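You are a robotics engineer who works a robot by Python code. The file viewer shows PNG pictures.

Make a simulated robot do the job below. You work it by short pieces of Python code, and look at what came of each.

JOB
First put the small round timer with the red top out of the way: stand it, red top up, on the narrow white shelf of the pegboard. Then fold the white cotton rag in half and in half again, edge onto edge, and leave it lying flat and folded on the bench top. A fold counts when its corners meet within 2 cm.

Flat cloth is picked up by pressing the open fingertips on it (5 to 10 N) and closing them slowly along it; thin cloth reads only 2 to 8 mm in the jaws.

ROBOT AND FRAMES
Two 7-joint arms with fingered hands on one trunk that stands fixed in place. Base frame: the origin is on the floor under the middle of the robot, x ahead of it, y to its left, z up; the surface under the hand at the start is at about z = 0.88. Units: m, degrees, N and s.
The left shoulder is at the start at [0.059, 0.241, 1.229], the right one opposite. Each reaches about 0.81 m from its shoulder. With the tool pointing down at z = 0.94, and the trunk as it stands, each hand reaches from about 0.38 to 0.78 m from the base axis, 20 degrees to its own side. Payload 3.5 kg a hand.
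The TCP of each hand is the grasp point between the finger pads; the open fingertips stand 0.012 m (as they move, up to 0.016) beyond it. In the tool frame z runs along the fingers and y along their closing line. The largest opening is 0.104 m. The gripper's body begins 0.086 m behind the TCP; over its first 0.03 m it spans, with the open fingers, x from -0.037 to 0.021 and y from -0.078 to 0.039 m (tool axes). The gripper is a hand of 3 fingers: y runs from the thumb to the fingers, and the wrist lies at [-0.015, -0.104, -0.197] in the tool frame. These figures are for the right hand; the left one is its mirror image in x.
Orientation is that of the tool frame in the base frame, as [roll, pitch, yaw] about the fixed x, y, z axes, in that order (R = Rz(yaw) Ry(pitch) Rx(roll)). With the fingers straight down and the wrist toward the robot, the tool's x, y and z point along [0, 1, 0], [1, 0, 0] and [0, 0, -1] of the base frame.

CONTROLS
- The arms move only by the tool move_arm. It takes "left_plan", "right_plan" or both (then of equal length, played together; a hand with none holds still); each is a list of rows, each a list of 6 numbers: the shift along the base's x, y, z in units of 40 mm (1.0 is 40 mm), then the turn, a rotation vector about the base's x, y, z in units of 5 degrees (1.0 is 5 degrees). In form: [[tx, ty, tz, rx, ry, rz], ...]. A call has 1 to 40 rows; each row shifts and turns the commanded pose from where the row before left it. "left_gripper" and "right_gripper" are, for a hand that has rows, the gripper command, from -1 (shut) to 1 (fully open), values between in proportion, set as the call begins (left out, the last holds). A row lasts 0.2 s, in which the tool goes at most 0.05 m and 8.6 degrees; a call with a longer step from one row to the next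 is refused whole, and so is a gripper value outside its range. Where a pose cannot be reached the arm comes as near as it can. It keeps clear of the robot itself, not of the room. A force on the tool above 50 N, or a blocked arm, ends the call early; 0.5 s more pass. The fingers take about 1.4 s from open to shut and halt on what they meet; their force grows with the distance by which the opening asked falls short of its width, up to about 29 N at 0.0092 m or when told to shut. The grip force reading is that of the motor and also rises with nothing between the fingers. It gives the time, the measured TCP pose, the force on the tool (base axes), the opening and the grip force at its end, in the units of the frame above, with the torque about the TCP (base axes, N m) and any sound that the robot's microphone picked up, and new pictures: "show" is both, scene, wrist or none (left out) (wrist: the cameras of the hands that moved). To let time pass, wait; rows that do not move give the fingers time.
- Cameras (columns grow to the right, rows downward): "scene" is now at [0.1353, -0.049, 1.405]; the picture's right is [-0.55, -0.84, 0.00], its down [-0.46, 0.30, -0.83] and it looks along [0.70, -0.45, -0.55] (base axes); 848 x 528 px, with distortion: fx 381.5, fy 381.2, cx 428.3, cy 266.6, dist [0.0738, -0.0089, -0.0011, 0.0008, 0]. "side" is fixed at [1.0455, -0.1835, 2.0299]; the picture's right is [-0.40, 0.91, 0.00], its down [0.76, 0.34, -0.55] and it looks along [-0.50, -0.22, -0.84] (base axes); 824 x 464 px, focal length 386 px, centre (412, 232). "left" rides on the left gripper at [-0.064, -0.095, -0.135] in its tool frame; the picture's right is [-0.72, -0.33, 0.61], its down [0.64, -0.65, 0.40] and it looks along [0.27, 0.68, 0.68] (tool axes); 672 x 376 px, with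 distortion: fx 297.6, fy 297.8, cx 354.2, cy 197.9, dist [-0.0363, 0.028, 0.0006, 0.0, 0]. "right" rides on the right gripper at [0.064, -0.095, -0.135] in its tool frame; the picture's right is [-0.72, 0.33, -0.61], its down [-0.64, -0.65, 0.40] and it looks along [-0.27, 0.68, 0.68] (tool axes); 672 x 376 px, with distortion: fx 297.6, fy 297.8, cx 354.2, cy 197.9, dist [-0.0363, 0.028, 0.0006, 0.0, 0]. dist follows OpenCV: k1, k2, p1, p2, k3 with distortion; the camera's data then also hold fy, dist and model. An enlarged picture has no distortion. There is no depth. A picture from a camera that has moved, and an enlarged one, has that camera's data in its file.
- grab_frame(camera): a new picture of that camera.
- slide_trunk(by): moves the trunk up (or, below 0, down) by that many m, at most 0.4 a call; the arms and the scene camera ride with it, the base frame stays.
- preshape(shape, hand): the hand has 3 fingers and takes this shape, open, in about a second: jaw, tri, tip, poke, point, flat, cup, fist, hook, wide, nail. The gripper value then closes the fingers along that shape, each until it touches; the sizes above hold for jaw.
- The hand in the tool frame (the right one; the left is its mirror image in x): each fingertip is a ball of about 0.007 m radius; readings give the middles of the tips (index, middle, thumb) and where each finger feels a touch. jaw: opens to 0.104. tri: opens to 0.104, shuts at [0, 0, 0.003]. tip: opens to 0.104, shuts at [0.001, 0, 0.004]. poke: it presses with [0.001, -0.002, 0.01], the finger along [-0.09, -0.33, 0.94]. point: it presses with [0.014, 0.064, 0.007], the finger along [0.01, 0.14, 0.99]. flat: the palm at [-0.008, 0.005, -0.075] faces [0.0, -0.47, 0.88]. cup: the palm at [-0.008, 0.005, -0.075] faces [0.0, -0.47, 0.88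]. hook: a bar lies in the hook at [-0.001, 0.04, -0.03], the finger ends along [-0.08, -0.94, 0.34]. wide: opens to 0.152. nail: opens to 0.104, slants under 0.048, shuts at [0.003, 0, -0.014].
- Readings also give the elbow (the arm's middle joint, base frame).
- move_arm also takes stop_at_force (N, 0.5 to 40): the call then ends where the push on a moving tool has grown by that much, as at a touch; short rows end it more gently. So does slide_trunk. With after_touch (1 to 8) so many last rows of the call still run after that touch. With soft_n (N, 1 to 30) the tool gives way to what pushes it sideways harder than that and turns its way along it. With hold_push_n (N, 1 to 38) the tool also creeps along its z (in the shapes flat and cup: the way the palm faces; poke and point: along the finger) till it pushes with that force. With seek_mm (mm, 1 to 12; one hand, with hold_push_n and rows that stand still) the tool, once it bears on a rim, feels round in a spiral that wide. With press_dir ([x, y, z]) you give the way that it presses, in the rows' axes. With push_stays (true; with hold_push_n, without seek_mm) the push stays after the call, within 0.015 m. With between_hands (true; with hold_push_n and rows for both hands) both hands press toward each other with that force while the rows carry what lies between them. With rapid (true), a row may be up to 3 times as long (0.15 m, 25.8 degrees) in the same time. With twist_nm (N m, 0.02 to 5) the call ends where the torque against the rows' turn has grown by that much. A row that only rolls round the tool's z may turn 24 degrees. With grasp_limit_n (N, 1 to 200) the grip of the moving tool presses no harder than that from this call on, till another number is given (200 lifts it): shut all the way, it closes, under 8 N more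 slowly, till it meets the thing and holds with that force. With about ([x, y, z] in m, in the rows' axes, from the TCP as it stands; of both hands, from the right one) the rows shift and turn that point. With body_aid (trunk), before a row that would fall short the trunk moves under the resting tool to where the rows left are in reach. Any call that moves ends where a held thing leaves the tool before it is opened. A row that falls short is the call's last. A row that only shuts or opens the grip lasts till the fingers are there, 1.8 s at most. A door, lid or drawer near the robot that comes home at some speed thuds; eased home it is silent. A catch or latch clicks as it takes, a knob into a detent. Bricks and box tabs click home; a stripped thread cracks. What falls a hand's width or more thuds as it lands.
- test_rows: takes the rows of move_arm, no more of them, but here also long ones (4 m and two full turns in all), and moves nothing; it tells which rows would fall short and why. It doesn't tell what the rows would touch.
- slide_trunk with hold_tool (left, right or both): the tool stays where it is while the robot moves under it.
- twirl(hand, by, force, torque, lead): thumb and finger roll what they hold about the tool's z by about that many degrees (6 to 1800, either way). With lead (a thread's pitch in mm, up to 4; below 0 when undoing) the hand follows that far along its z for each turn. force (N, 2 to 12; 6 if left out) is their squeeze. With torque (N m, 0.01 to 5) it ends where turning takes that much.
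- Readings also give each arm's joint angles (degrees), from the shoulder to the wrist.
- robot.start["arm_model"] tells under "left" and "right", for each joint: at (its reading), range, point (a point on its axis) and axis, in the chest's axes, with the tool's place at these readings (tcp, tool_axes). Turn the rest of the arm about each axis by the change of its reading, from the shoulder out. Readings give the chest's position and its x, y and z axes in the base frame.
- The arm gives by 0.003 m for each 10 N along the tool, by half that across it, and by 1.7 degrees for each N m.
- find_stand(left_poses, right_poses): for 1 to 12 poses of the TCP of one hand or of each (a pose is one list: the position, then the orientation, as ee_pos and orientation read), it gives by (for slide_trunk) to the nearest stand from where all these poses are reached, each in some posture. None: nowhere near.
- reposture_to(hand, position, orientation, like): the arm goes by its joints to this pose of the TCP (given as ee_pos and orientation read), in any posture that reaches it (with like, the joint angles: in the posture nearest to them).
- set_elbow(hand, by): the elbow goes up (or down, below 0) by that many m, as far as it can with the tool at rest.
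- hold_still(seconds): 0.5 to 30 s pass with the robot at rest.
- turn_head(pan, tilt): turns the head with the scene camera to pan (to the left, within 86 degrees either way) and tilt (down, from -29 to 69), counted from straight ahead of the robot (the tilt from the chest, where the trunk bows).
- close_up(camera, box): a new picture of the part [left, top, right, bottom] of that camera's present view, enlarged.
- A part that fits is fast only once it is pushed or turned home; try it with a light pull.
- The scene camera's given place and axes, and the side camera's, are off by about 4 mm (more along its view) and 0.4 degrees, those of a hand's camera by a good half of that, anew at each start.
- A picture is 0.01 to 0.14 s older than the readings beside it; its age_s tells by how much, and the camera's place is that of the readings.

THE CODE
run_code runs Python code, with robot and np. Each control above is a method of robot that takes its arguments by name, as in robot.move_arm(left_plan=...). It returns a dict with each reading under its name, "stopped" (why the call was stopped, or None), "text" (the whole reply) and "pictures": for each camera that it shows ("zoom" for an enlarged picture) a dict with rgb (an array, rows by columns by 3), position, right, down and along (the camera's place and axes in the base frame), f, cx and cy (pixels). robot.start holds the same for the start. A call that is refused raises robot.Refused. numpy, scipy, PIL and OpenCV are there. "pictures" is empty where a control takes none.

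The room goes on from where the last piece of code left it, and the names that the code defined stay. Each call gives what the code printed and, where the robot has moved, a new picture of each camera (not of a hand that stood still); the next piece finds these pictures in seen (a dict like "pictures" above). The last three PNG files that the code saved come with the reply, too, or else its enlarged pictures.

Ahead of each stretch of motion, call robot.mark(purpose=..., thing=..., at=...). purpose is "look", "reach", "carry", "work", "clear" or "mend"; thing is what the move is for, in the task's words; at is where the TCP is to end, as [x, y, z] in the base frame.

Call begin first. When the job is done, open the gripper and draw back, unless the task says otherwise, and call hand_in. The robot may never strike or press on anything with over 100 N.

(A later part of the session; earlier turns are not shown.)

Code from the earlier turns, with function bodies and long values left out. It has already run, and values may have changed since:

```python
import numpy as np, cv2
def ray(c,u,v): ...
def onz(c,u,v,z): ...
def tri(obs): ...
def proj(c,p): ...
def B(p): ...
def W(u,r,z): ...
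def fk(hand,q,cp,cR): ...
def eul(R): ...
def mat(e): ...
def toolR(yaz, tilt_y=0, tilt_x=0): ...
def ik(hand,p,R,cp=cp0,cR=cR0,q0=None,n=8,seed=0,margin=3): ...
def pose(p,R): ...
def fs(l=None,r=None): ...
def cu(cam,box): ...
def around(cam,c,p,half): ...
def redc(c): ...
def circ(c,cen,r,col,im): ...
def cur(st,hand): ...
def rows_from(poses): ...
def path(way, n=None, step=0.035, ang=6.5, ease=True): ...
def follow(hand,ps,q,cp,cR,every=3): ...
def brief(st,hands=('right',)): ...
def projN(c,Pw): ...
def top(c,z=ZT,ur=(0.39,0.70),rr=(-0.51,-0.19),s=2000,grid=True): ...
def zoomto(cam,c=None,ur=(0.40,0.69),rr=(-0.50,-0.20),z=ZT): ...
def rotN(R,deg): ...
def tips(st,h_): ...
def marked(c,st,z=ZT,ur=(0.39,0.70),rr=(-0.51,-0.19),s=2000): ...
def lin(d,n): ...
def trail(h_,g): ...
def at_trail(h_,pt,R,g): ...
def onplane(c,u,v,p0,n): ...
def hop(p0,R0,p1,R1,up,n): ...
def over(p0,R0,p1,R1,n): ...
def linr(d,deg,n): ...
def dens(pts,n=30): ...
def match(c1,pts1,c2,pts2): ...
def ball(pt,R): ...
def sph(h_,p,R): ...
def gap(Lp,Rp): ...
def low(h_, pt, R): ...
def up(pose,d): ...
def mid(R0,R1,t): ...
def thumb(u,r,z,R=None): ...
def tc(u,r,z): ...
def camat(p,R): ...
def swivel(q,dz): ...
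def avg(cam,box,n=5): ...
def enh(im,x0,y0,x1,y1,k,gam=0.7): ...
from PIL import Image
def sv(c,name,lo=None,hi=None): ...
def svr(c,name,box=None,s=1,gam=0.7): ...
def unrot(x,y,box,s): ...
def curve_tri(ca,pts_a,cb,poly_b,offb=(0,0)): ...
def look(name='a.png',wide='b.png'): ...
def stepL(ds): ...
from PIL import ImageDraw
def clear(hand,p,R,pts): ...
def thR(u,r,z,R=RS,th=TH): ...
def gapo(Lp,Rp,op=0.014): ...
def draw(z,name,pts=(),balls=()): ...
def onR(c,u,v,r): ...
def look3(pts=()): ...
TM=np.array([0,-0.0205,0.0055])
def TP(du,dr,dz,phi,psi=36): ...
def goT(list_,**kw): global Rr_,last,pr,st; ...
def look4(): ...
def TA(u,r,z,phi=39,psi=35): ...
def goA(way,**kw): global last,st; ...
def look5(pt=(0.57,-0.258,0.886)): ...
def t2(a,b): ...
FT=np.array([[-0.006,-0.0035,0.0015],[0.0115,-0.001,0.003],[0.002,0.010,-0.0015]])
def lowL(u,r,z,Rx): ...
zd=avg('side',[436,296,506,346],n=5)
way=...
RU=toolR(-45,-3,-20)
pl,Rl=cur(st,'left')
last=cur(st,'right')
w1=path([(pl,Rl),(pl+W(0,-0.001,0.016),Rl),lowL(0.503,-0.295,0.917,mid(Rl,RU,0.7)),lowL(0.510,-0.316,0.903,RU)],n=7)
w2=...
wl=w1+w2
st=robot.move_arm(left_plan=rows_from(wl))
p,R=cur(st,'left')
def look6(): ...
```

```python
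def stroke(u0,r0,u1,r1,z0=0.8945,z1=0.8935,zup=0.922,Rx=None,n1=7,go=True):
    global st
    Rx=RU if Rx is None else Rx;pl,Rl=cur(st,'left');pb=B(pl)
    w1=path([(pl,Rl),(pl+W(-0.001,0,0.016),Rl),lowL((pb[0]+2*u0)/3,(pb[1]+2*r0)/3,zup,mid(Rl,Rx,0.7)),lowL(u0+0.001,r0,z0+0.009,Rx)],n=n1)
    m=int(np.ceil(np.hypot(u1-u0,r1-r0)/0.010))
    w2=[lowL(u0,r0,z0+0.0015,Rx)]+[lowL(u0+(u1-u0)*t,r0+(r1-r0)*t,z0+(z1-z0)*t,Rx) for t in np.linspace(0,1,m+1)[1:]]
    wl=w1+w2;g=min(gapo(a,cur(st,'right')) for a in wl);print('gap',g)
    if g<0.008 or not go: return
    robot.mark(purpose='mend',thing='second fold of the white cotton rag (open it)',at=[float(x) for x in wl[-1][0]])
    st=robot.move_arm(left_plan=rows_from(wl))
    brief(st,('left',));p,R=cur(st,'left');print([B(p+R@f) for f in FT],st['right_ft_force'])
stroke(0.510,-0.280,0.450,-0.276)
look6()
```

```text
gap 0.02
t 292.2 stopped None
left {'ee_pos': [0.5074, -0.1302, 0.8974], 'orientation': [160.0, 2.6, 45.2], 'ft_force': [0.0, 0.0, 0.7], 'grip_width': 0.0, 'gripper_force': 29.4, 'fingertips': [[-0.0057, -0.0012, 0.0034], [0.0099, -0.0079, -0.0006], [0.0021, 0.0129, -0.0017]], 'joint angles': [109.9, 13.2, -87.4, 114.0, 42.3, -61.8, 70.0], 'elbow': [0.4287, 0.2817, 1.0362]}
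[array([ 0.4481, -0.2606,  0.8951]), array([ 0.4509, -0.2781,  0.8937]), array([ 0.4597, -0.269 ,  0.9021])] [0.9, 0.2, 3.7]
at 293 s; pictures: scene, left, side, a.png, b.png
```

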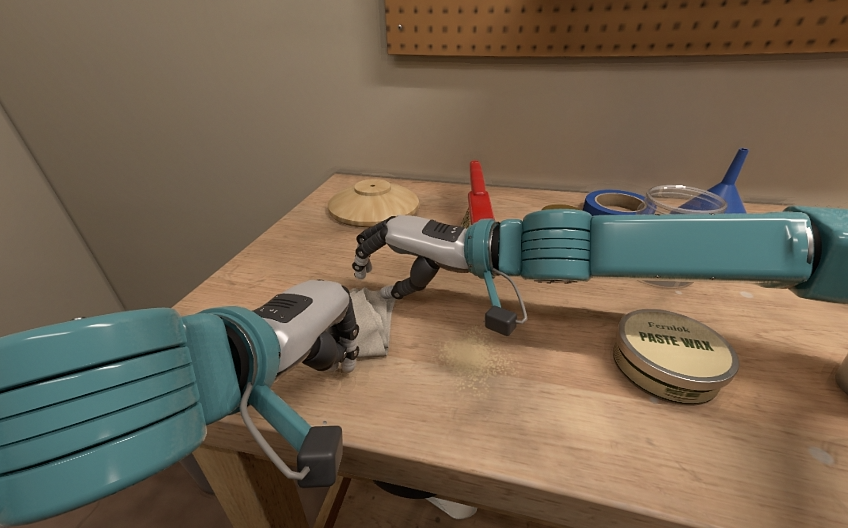

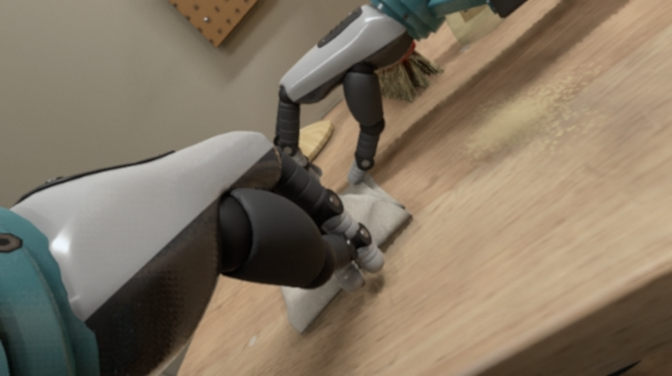

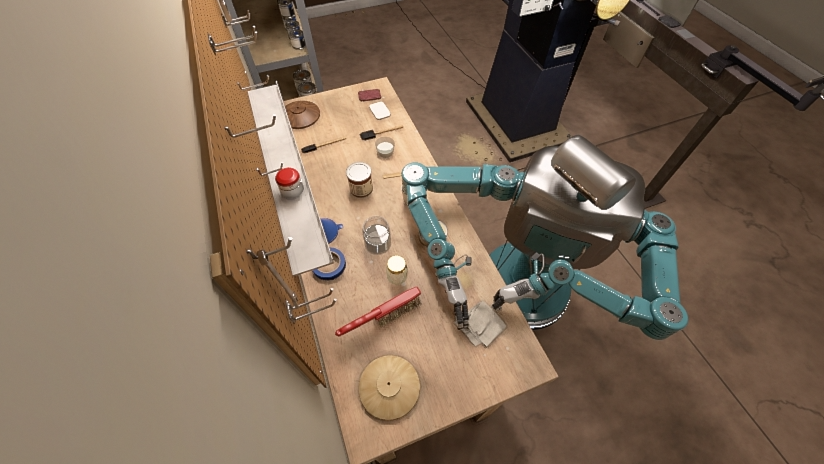

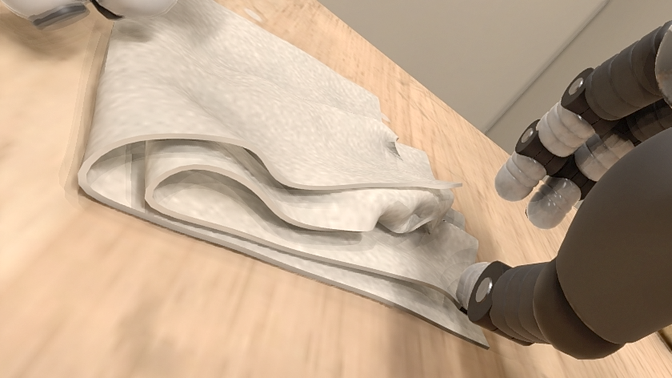

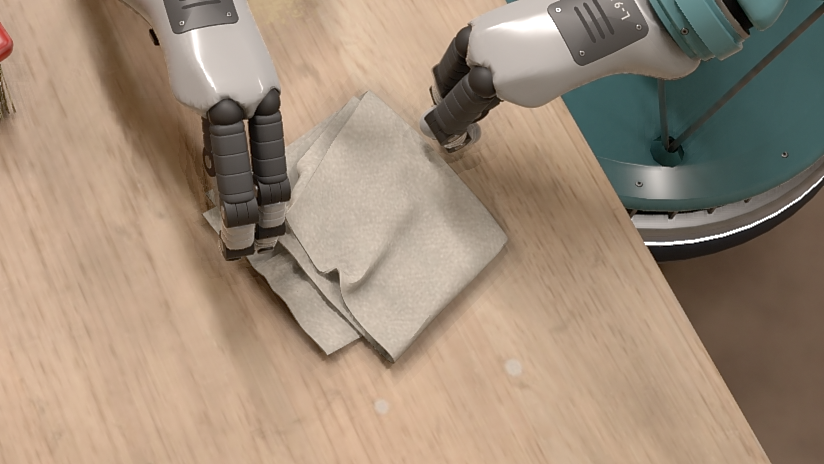

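```python
stroke(0.514,-0.281,0.452,-0.276,z0=0.8912,z1=0.8900)
look6()
```

```text
gap 0.016
t 296.9 stopped None
left {'ee_pos': [0.5043, -0.1317, 0.8953], 'orientation': [159.9, 3.2, 45.1], 'ft_force': [-0.4, -0.1, 1.1], 'grip_width': 0.0, 'gripper_force': 29.3, 'fingertips': [[-0.0066, -0.0028, 0.0027], [0.0101, -0.0074, -0.0005], [0.0031, 0.0141, -0.0031]], 'joint angles': [109.1, 12.9, -87.6, 114.2, 41.3, -61.9, 70.8], 'elbow': [0.4301, 0.281, 1.0291]}
[array([ 0.447 , -0.2573,  0.893 ]), array([ 0.4498, -0.2748,  0.8915]), array([ 0.4586, -0.2658,  0.9   ])] [-0.3, 1.0, 2.3]
at 298 s; pictures: scene, left, side, a.png, b.png
```

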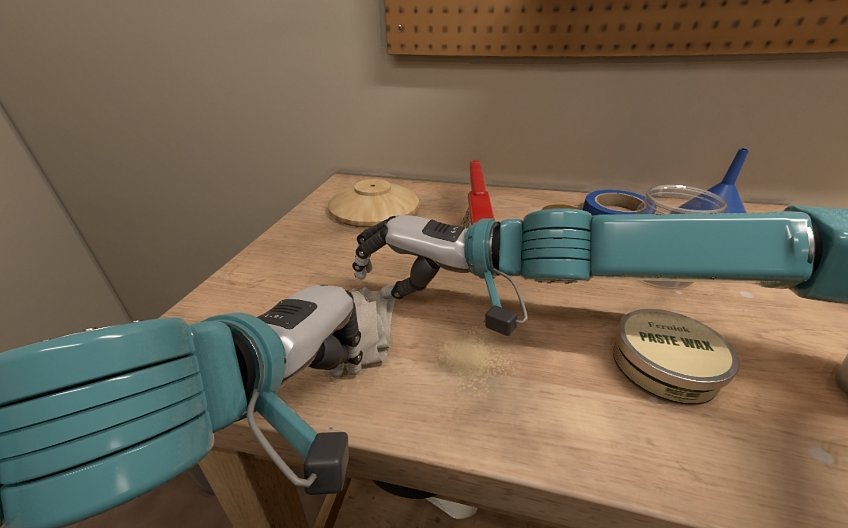

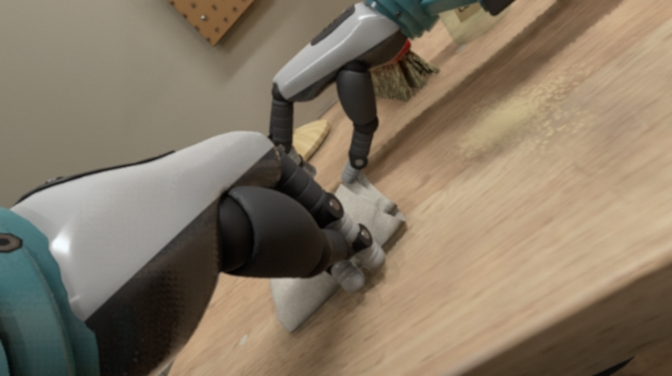

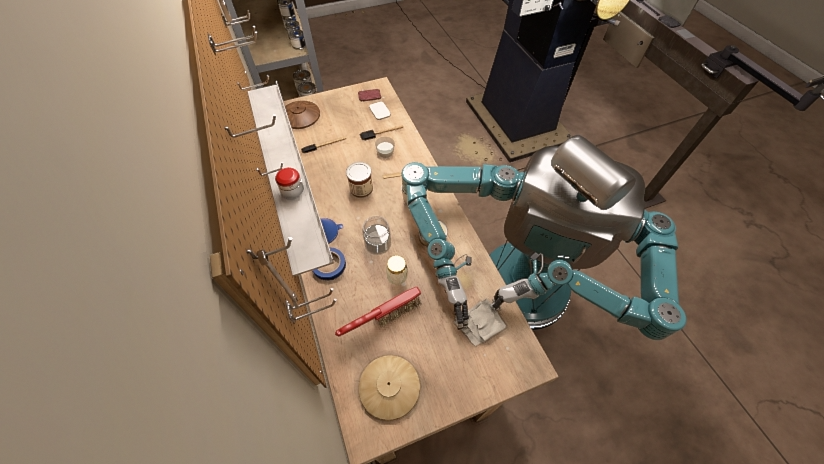

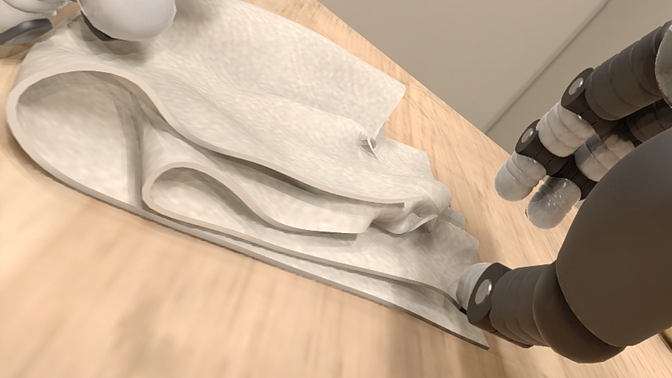

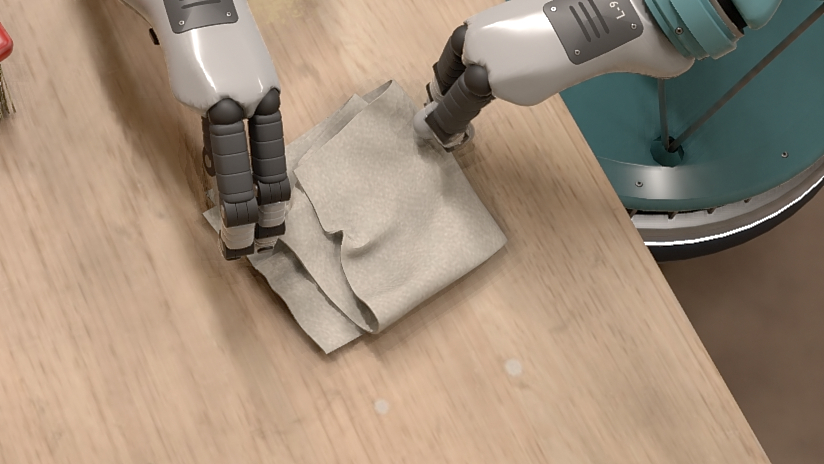

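```python
zr=avg('right',[240,215,340,285],n=4);a=zr['rgb'].astype(float);Image.fromarray((np.clip((a-40)/(np.percentile(a,99.7)-40),0,1)**1.1*255).astype(np.uint8)).resize((1344,756),Image.BICUBIC).save('a.png')
zs=avg('scene',[335,272,415,342],n=4);draw(zs,'b.png',[W(u_,r_,0.886) for u_ in (0.54,0.56,0.58) for r_ in (-0.30,-0.28,-0.26)])
c=robot.grab_frame(camera='left')['pictures']['left'];u,v=proj(c,W(0.56,-0.275,0.887));zl=avg('left',[u-56,v-32,u+56,v+32],n=4);draw(zl,'c.png',[W(u_,r_,0.886) for u_ in (0.54,0.56,0.58) for r_ in (-0.30,-0.28,-0.26)])
```

```text
at 302 s; pictures: a.png, b.png, c.png
```

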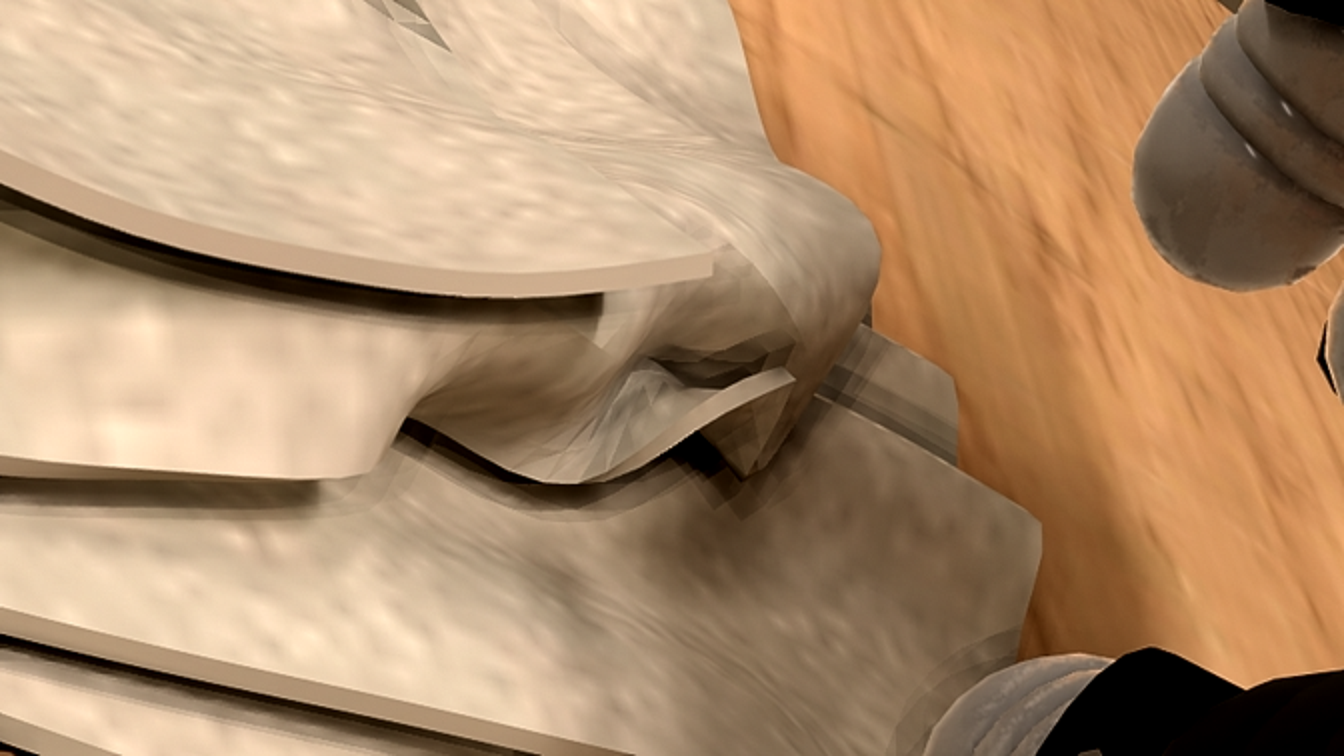

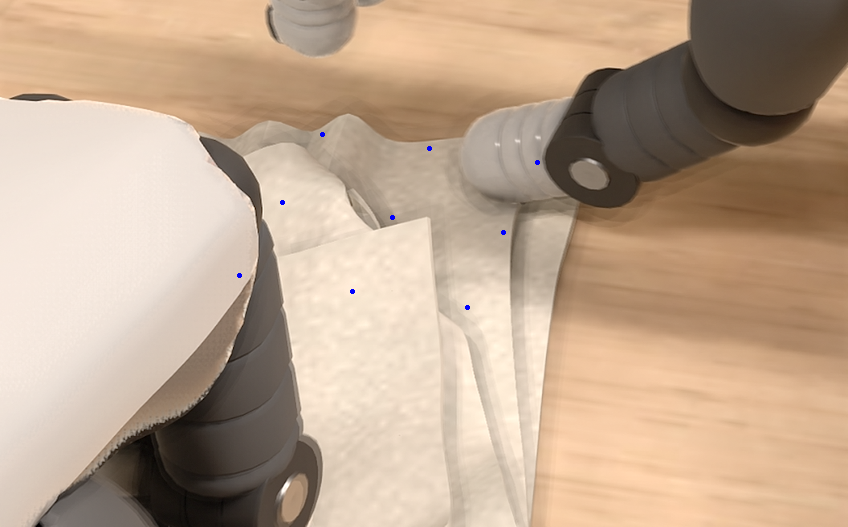

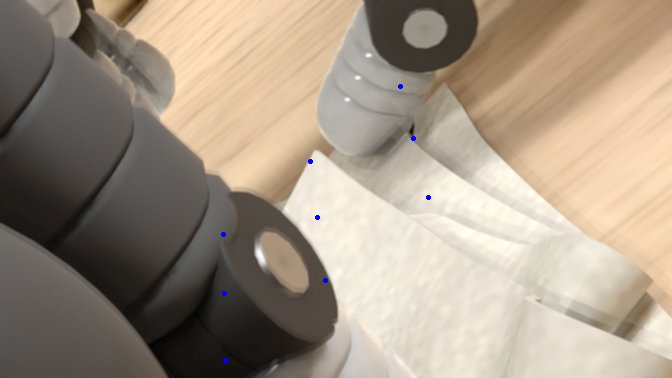

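```python
pl,Rl=cur(st,'left');RH=toolR(-38,-32,-10)
wl=path([(pl,Rl),(pl+W(-0.002,0,0.022),Rl),lowL(0.49,-0.335,0.93,mid(Rl,RH,0.7)),lowL(0.53,-0.36,0.925,RH)],n=9)
print(min(gapo(a,cur(st,'right')) for a in wl))
robot.mark(purpose='mend',thing='white cotton rag (hold it down)',at=[float(x) for x in wl[-1][0]])
st=robot.move_arm(left_plan=rows_from(wl));brief(st,('left',));print(st['right_ft_force'])
def grid(z,name,zz=0.886,us=np.arange(0.44,0.61,0.02),rs=np.arange(-0.38,-0.225,0.02),s=1):
    a=z['rgb'].astype(float);lo=np.percentile(a,1);im=Image.fromarray((np.clip((a-lo)/(np.percentile(a,99.8)-lo),0,1)*255).astype(np.uint8));im=im.resize((int(im.width*s),int(im.height*s)),Image.BICUBIC);d=ImageDraw.Draw(im)
    for u_ in us:
        for r_ in rs:
            x,y=proj(z,W(u_,r_,zz))*s;d.ellipse([x-1.5,y-1.5,x+1.5,y+1.5],fill='blue')
    for u_ in us: d.text(tuple(proj(z,W(u_,rs[-1],zz))*s+[4,0]),'%.2f'%u_,fill='blue')
    for r_ in rs: d.text(tuple(proj(z,W(us[0],r_,zz))*s+[0,3]),'%.2f'%r_,fill='blue')
    im.save(name)
def look7():
    global zs,zd,zr
    zs=avg('scene',[255,272,415,382],n=3);grid(zs,'a.png',s=1.4)
    zd=avg('side',[448,292,518,352],n=5);grid(zd,'b.png',s=1.4)
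    zr=avg('right',[110,130,380,340],n=2);grid(zr,'c.png',us=[0.5],rs=[-0.2],s=1.6)
look7()
```

```text
0.046
t 304.9 stopped None
left {'ee_pos': [0.6267, -0.1297, 0.9332], 'orientation': [169.5, 32.0, 51.6], 'ft_force': [1.3, -0.3, -0.1], 'grip_width': 0.0, 'gripper_force': 29.2, 'fingertips': [[-0.0042, -0.0035, 0.0007], [0.0104, -0.0064, -0.0015], [0.0022, 0.0137, -0.005]], 'joint angles': [105.3, 10.3, -75.8, 73.8, 85.5, -47.5, 37.9], 'elbow': [0.431, 0.2643, 1.0195]}
[-1.8, -1.1, 4.4]
at 308 s; pictures: scene, left, side, a.png, b.png, c.png
```

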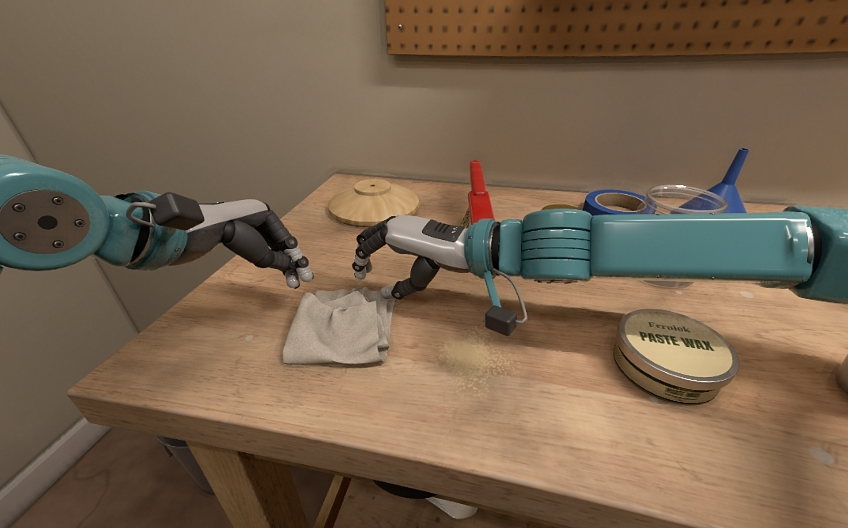

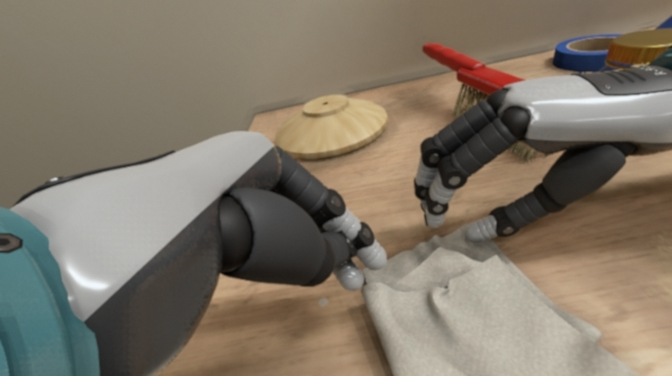

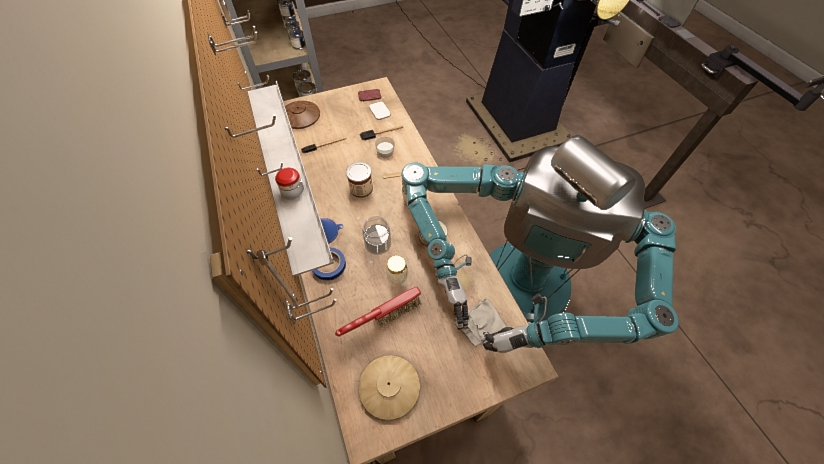

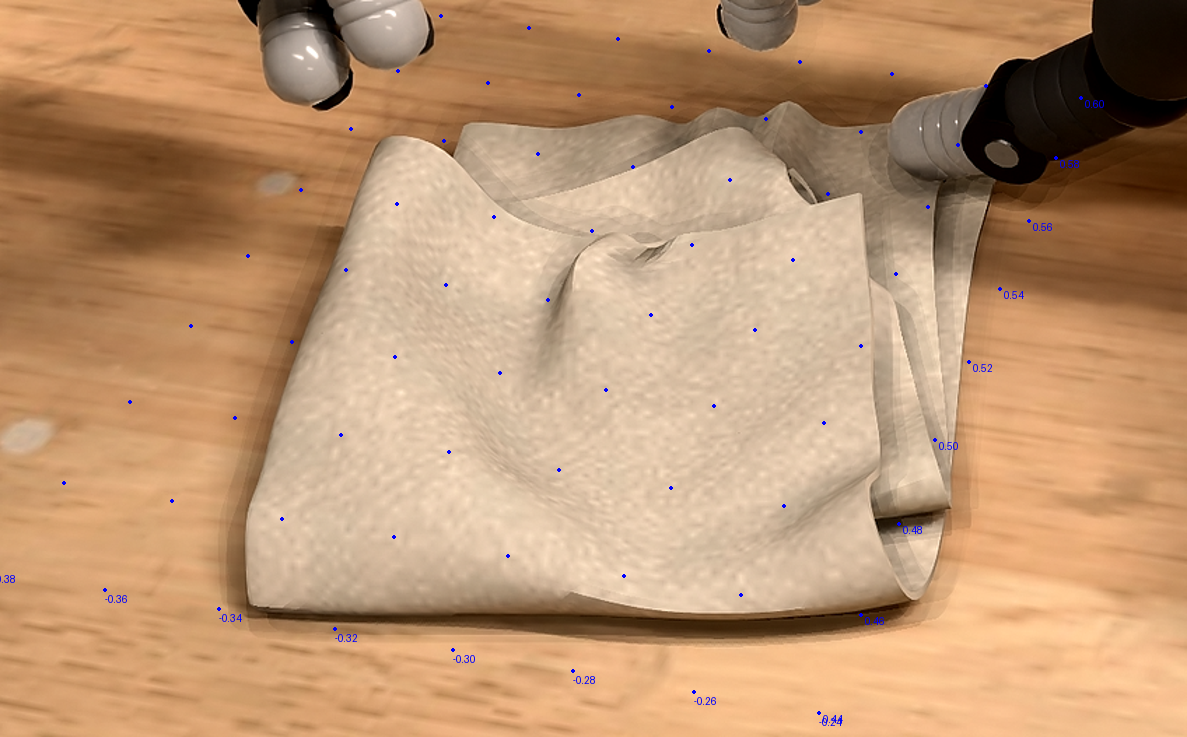

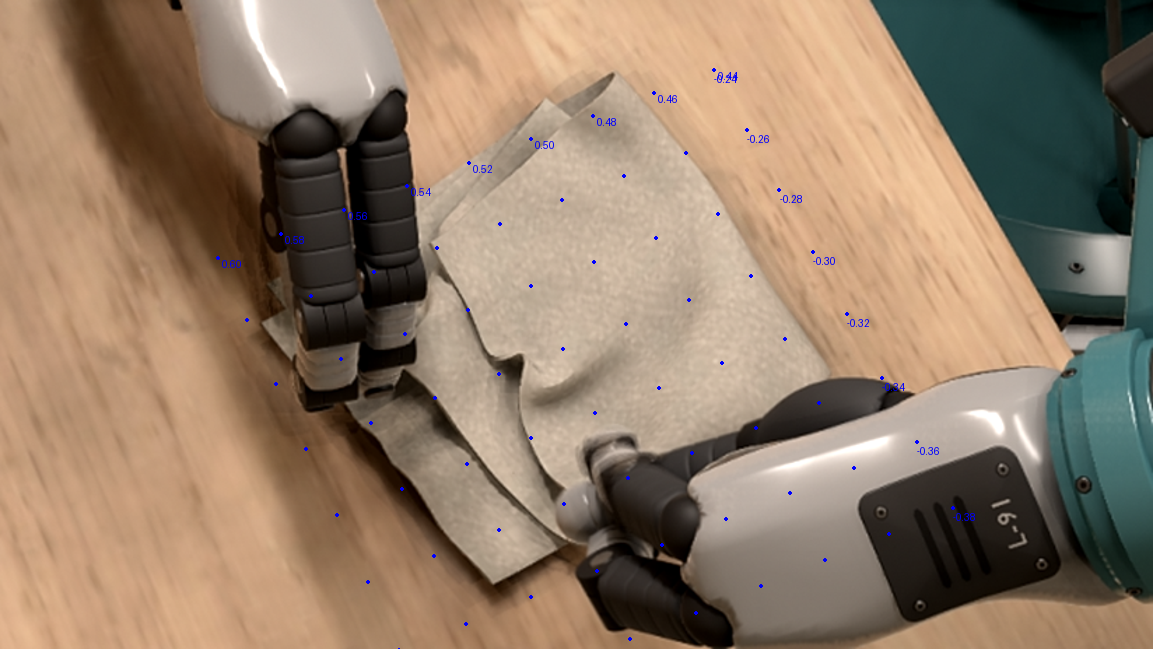

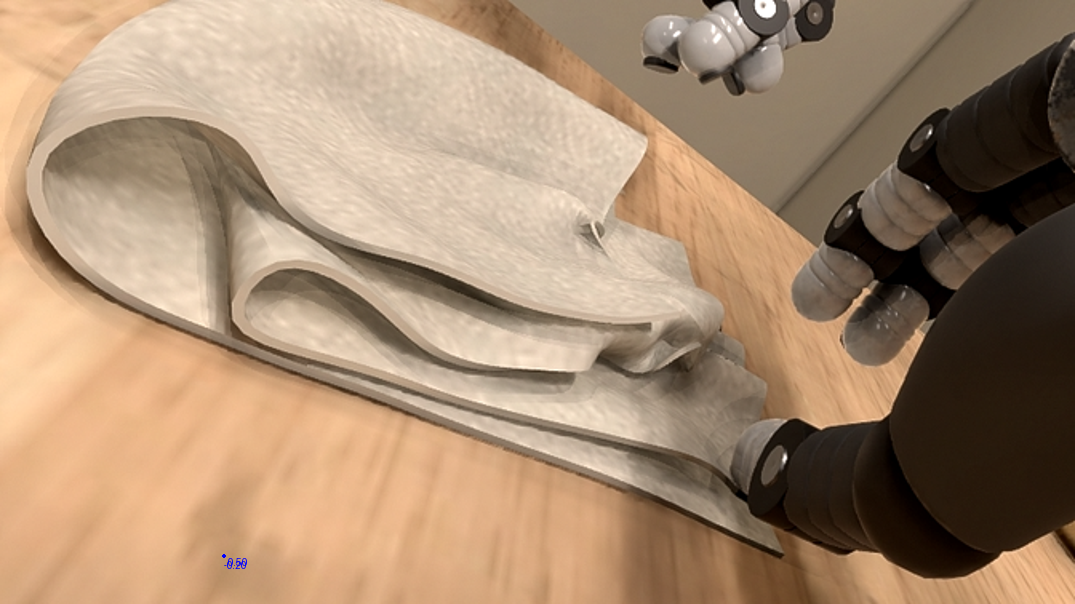

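```python
c=robot.grab_frame(camera='left')['pictures']['left'];u,v=proj(c,W(0.555,-0.29,0.89));zl=avg('left',[u-90,v-50,u+90,v+50],n=4);draw(zl,'a.png')
S=lambda x,y,s=1.4:(x/s,y/s)
for k,obs in dict(tip=[(zs,*S(788,168)),(zr,*S(703,345,1.6))],top4=[(zs,*S(861,194)),(zr,*S(650,320,1.6))],topL=[(zs,*S(390,137)),(zr,*S(646,137,1.6))],A=[(zs,*S(895,298)),(zr,*S(590,370,1.6))],bottom=[(zs,*S(992,183)),(zr,*S(782,555,1.6))],lowL=[(zs,*S(466,124)),(zd,*S(495,583))],top4b=[(zs,*S(861,194)),(zd,*S(431,243))]).items():
    p_,e=tri(obs);print(k,B(p_),e)
for az,ty in ((-38,-32),(-38,-42),(-28,-40)):
    Rx=toolR(az,ty,-10)
    print(az,ty,[[gapo(lowL(u_,r_,0.890,Rx),TA(0.552,-0.286,0.891),op) for op in (0.014,0.007)] for u_,r_ in ((0.528,-0.345),(0.515,-0.345),(0.535,-0.35))])
```

```text
tip [ 0.5609 -0.288   0.8907] [0.0003, 0.0003]
top4 [ 0.5415 -0.2663  0.8997] [0.0024, 0.0024]
topL [ 0.539  -0.3575  0.9033] [0.0001, 0.0001]
A [ 0.5343 -0.2581  0.8872] [0.0013, 0.0013]
bottom [ 0.5852 -0.2543  0.8766] [0.0026, 0.0026]
lowL [ 0.5664 -0.3553  0.8871] [0.0026, 0.0026]
top4b [ 0.5446 -0.2648  0.9014] [0.0022, 0.0022]
-38 -32 [[0.01, 0.014], [0.014, 0.018], [0.014, 0.016]]
-38 -42 [[0.014, 0.015], [0.018, 0.021], [0.014, 0.017]]
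-28 -40 [[0.013, 0.015], [0.02, 0.022], [0.014, 0.017]]
at 310 s; pictures: a.png
```

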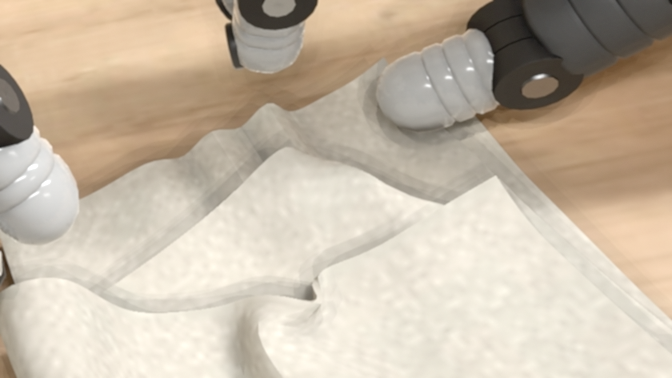

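```python
pl,Rl=cur(st,'left');RH3=toolR(-36,-36,-10)
wl=path([(pl,Rl),lowL(0.526,-0.346,0.912,RH3),lowL(0.525,-0.343,0.897,RH3)],n=4)
robot.mark(purpose='mend',thing='white cotton rag (hold it down)',at=[float(x) for x in wl[-1][0]])
st=robot.move_arm(left_plan=rows_from(wl)+[[0]*6]*4,hold_push_n=5,press_dir=[0,0,-1],push_stays=True)
brief(st,('left',));p,R=cur(st,'left');print([B(p+R@f) for f in FT])
pr,Rr_=cur(st,'right')
way=path([(pr,Rr_),TA(0.576,-0.264,0.898,39,37),TA(0.563,-0.274,0.904,39,39),TA(0.556,-0.281,0.902,39,39)],n=5)
print([gapo(cur(st,'left'),w_) for w_ in way])
goA(way,stop_at_force=3)
z1,z2,z3=look5((0.552,-0.28,0.888))
```

```text
t 312.2 stopped None
left {'ee_pos': [0.6095, -0.1347, 0.8977], 'orientation': [170.1, 36.2, 54.3], 'ft_force': [1.1, -0.4, 4.8], 'mean force': [0.5, -0.54, 4.08], 'grip_width': 0.0, 'gripper_force': 29.2, 'fingertips': [[-0.0061, -0.0027, 0.0017], [0.0095, -0.0087, -0.0013], [0.0027, 0.0156, -0.0034]], 'joint angles': [100.3, 12.6, -77.5, 80.1, 79.1, -42.7, 46.8], 'elbow': [0.4293, 0.279, 0.9891]}
[array([ 0.5241, -0.3292,  0.8996]), array([ 0.5246, -0.343 ,  0.8884]), array([ 0.5351, -0.3407,  0.8991])]
[0.04, 0.041, 0.041, 0.032, 0.024, 0.019]
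t 314.3 stopped None
right {'ee_pos': [0.6026, -0.1866, 0.9195], 'orientation': [141.1, 0.0, 129.0], 'ft_force': [0.5, 0.4, -0.1], 'grip_width': 0.0247, 'gripper_force': 0.0, 'fingertips': [[0.0059, 0.0188, 0.0035], [-0.0109, 0.0201, 0.0037], [-0.0001, -0.0209, 0.0028]], 'joint angles': [112.4, 72.2, -98.6, 121.5, 42.7, -14.0, 47.8], 'elbow': [0.2502, -0.5179, 1.0289]}
thumb [ 0.5567 -0.2817  0.9023] left force [0.8, -0.7, 4.4]
at 317 s; pictures: scene, right, left, side, a.png, b.png, c.png
```

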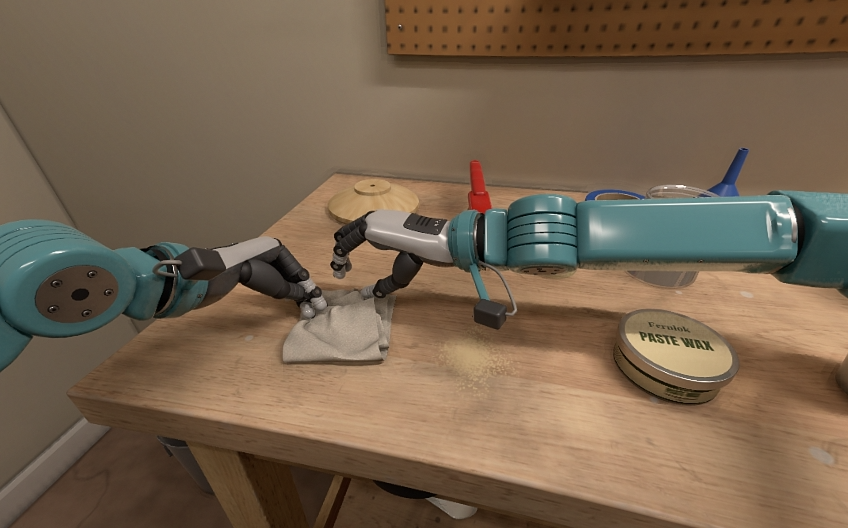

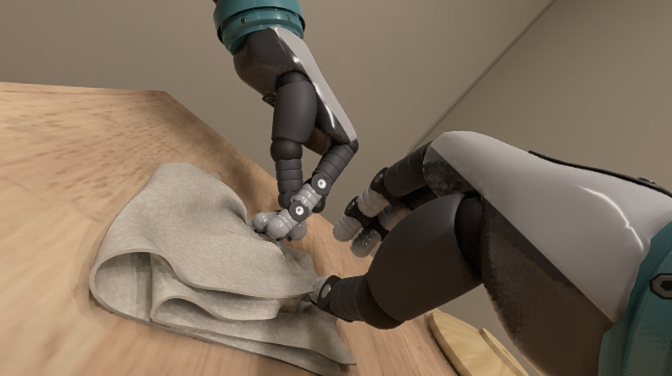

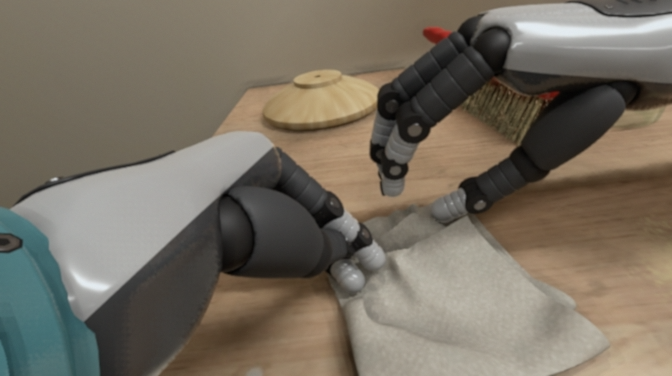

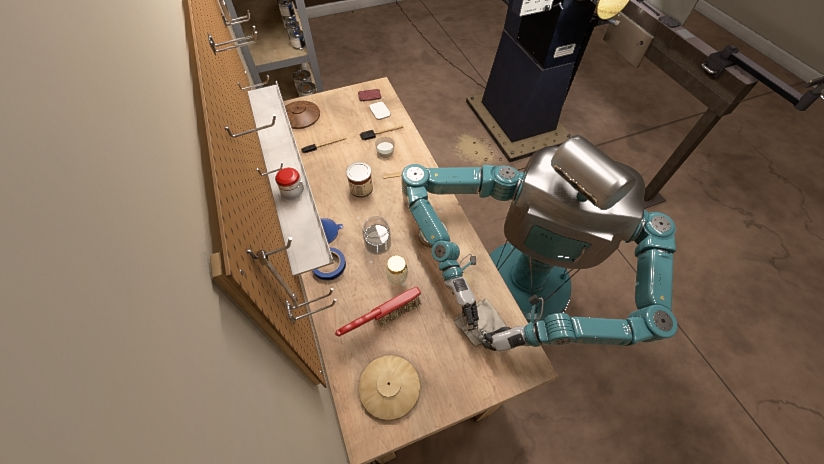

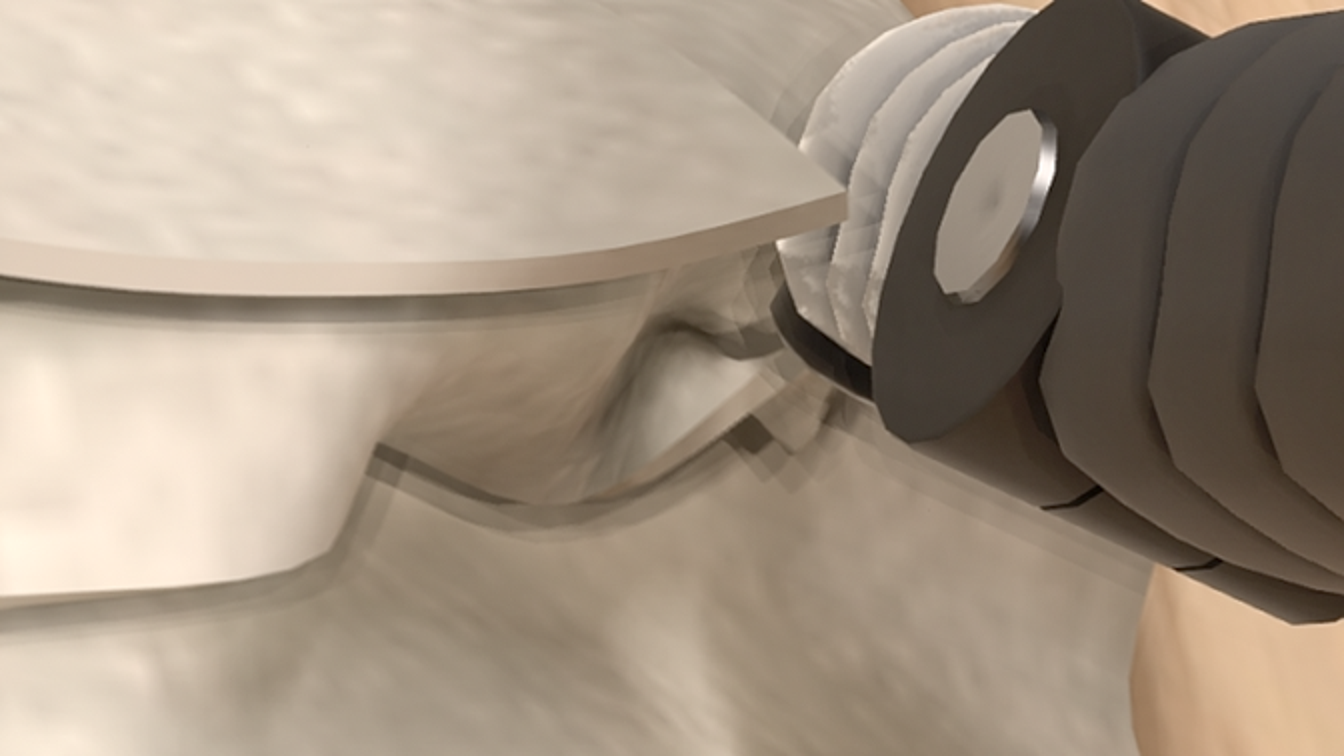

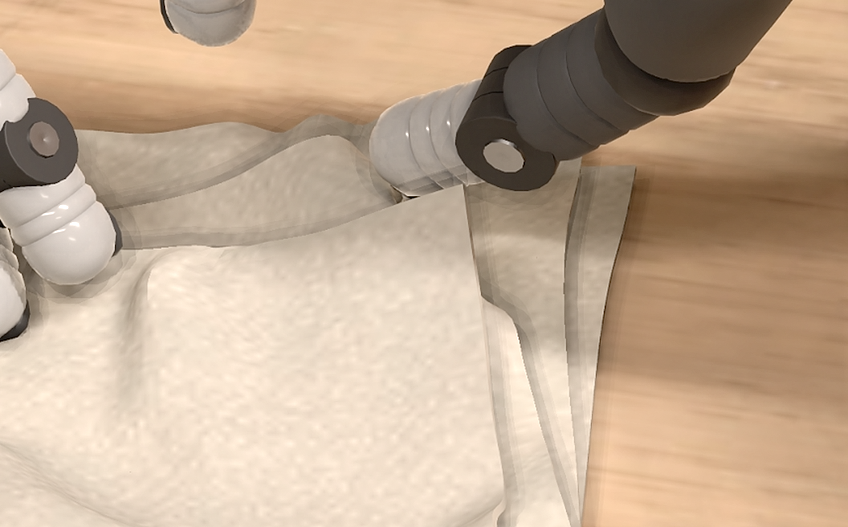

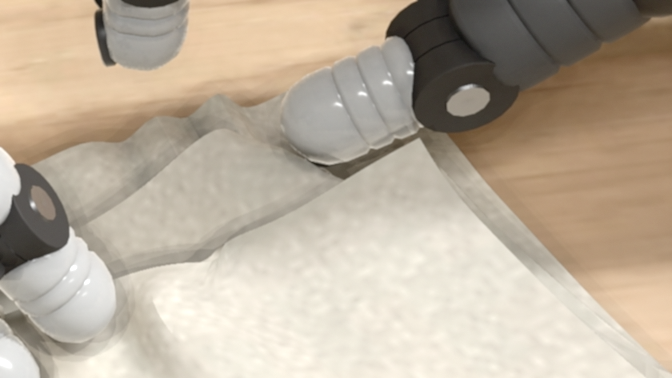

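```python
for k,a,b in (('tip',(790,368),(703,345)),('dip',(545,503),(643,372)),('A',(328,552),(590,370)),('notch',(376,447),(601,353))):
    p_,e=tri([(z1,a[0]/2,a[1]/2),(zr,b[0]/1.6,b[1]/1.6)]);print(k,B(p_),e)
for k,x in dict(tip=(790,368),dip=(545,503),inner=(680,335),mid=(680,410)).items(): print(k,[B(onz(z1,x[0]/2,x[1]/2,zz))[:2].round(4).tolist() for zz in (0.884,0.886,0.888,0.890)])
```

```text
tip [ 0.551  -0.2699  0.8972] [0.0017, 0.0017]
dip [ 0.5469 -0.2704  0.8866] [0.0009, 0.0009]
A [ 0.535  -0.2584  0.888 ] [0.0002, 0.0002]
notch [ 0.5364 -0.2641  0.8887] [0.0003, 0.0003]
tip [[0.5626, -0.2928], [0.5605, -0.2892], [0.5583, -0.2855], [0.5562, -0.2818]]
dip [[0.548, -0.2739], [0.5463, -0.2707], [0.5445, -0.2674], [0.5428, -0.2642]]
inner [[0.5559, -0.2902], [0.554, -0.2865], [0.552, -0.2829], [0.5501, -0.2793]]
mid [[0.5556, -0.2849], [0.5537, -0.2814], [0.5517, -0.278], [0.5498, -0.2745]]
at 317 s; pictures: none, as the robot has not moved
```

```python
way=[last,TA(0.5548,-0.283,0.898,39,39),TA(0.5545,-0.2835,0.894,39,39),TA(0.5545,-0.2835,0.892,39,39)]
robot.mark(purpose='mend',thing='tucked inner corner of the white cotton rag',at=[float(x) for x in way[-1][0]])
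st=robot.move_arm(right_plan=rows_from(way)+[[0]*6]*4,hold_push_n=2.5,press_dir=[0,0,-1])
brief(st,('right',));p,R=cur(st,'right');print('thumb',B(p+R@TM),st['left_ft_force'])
z1,z2,z3=look5((0.552,-0.28,0.888))
```

```text
t 319.1 stopped None
right {'ee_pos': [0.6024, -0.1826, 0.9046], 'orientation': [141.1, 0.0, 128.9], 'ft_force': [0.5, 0.2, 1.9], 'mean force': [-0.18, -0.48, 2.04], 'grip_width': 0.0264, 'gripper_force': 0.1, 'fingertips': [[0.0059, 0.0188, 0.0035], [-0.0109, 0.0201, 0.0037], [0.0, -0.0186, 0.0027]], 'joint angles': [106.8, 71.6, -95.1, 121.3, 36.9, -14.1, 51.4], 'elbow': [0.2537, -0.5185, 1.0231]}
thumb [ 0.5538 -0.2844  0.8874] [0.9, -0.1, 4.9]
at 322 s; pictures: scene, right, side, a.png, b.png, c.png
```

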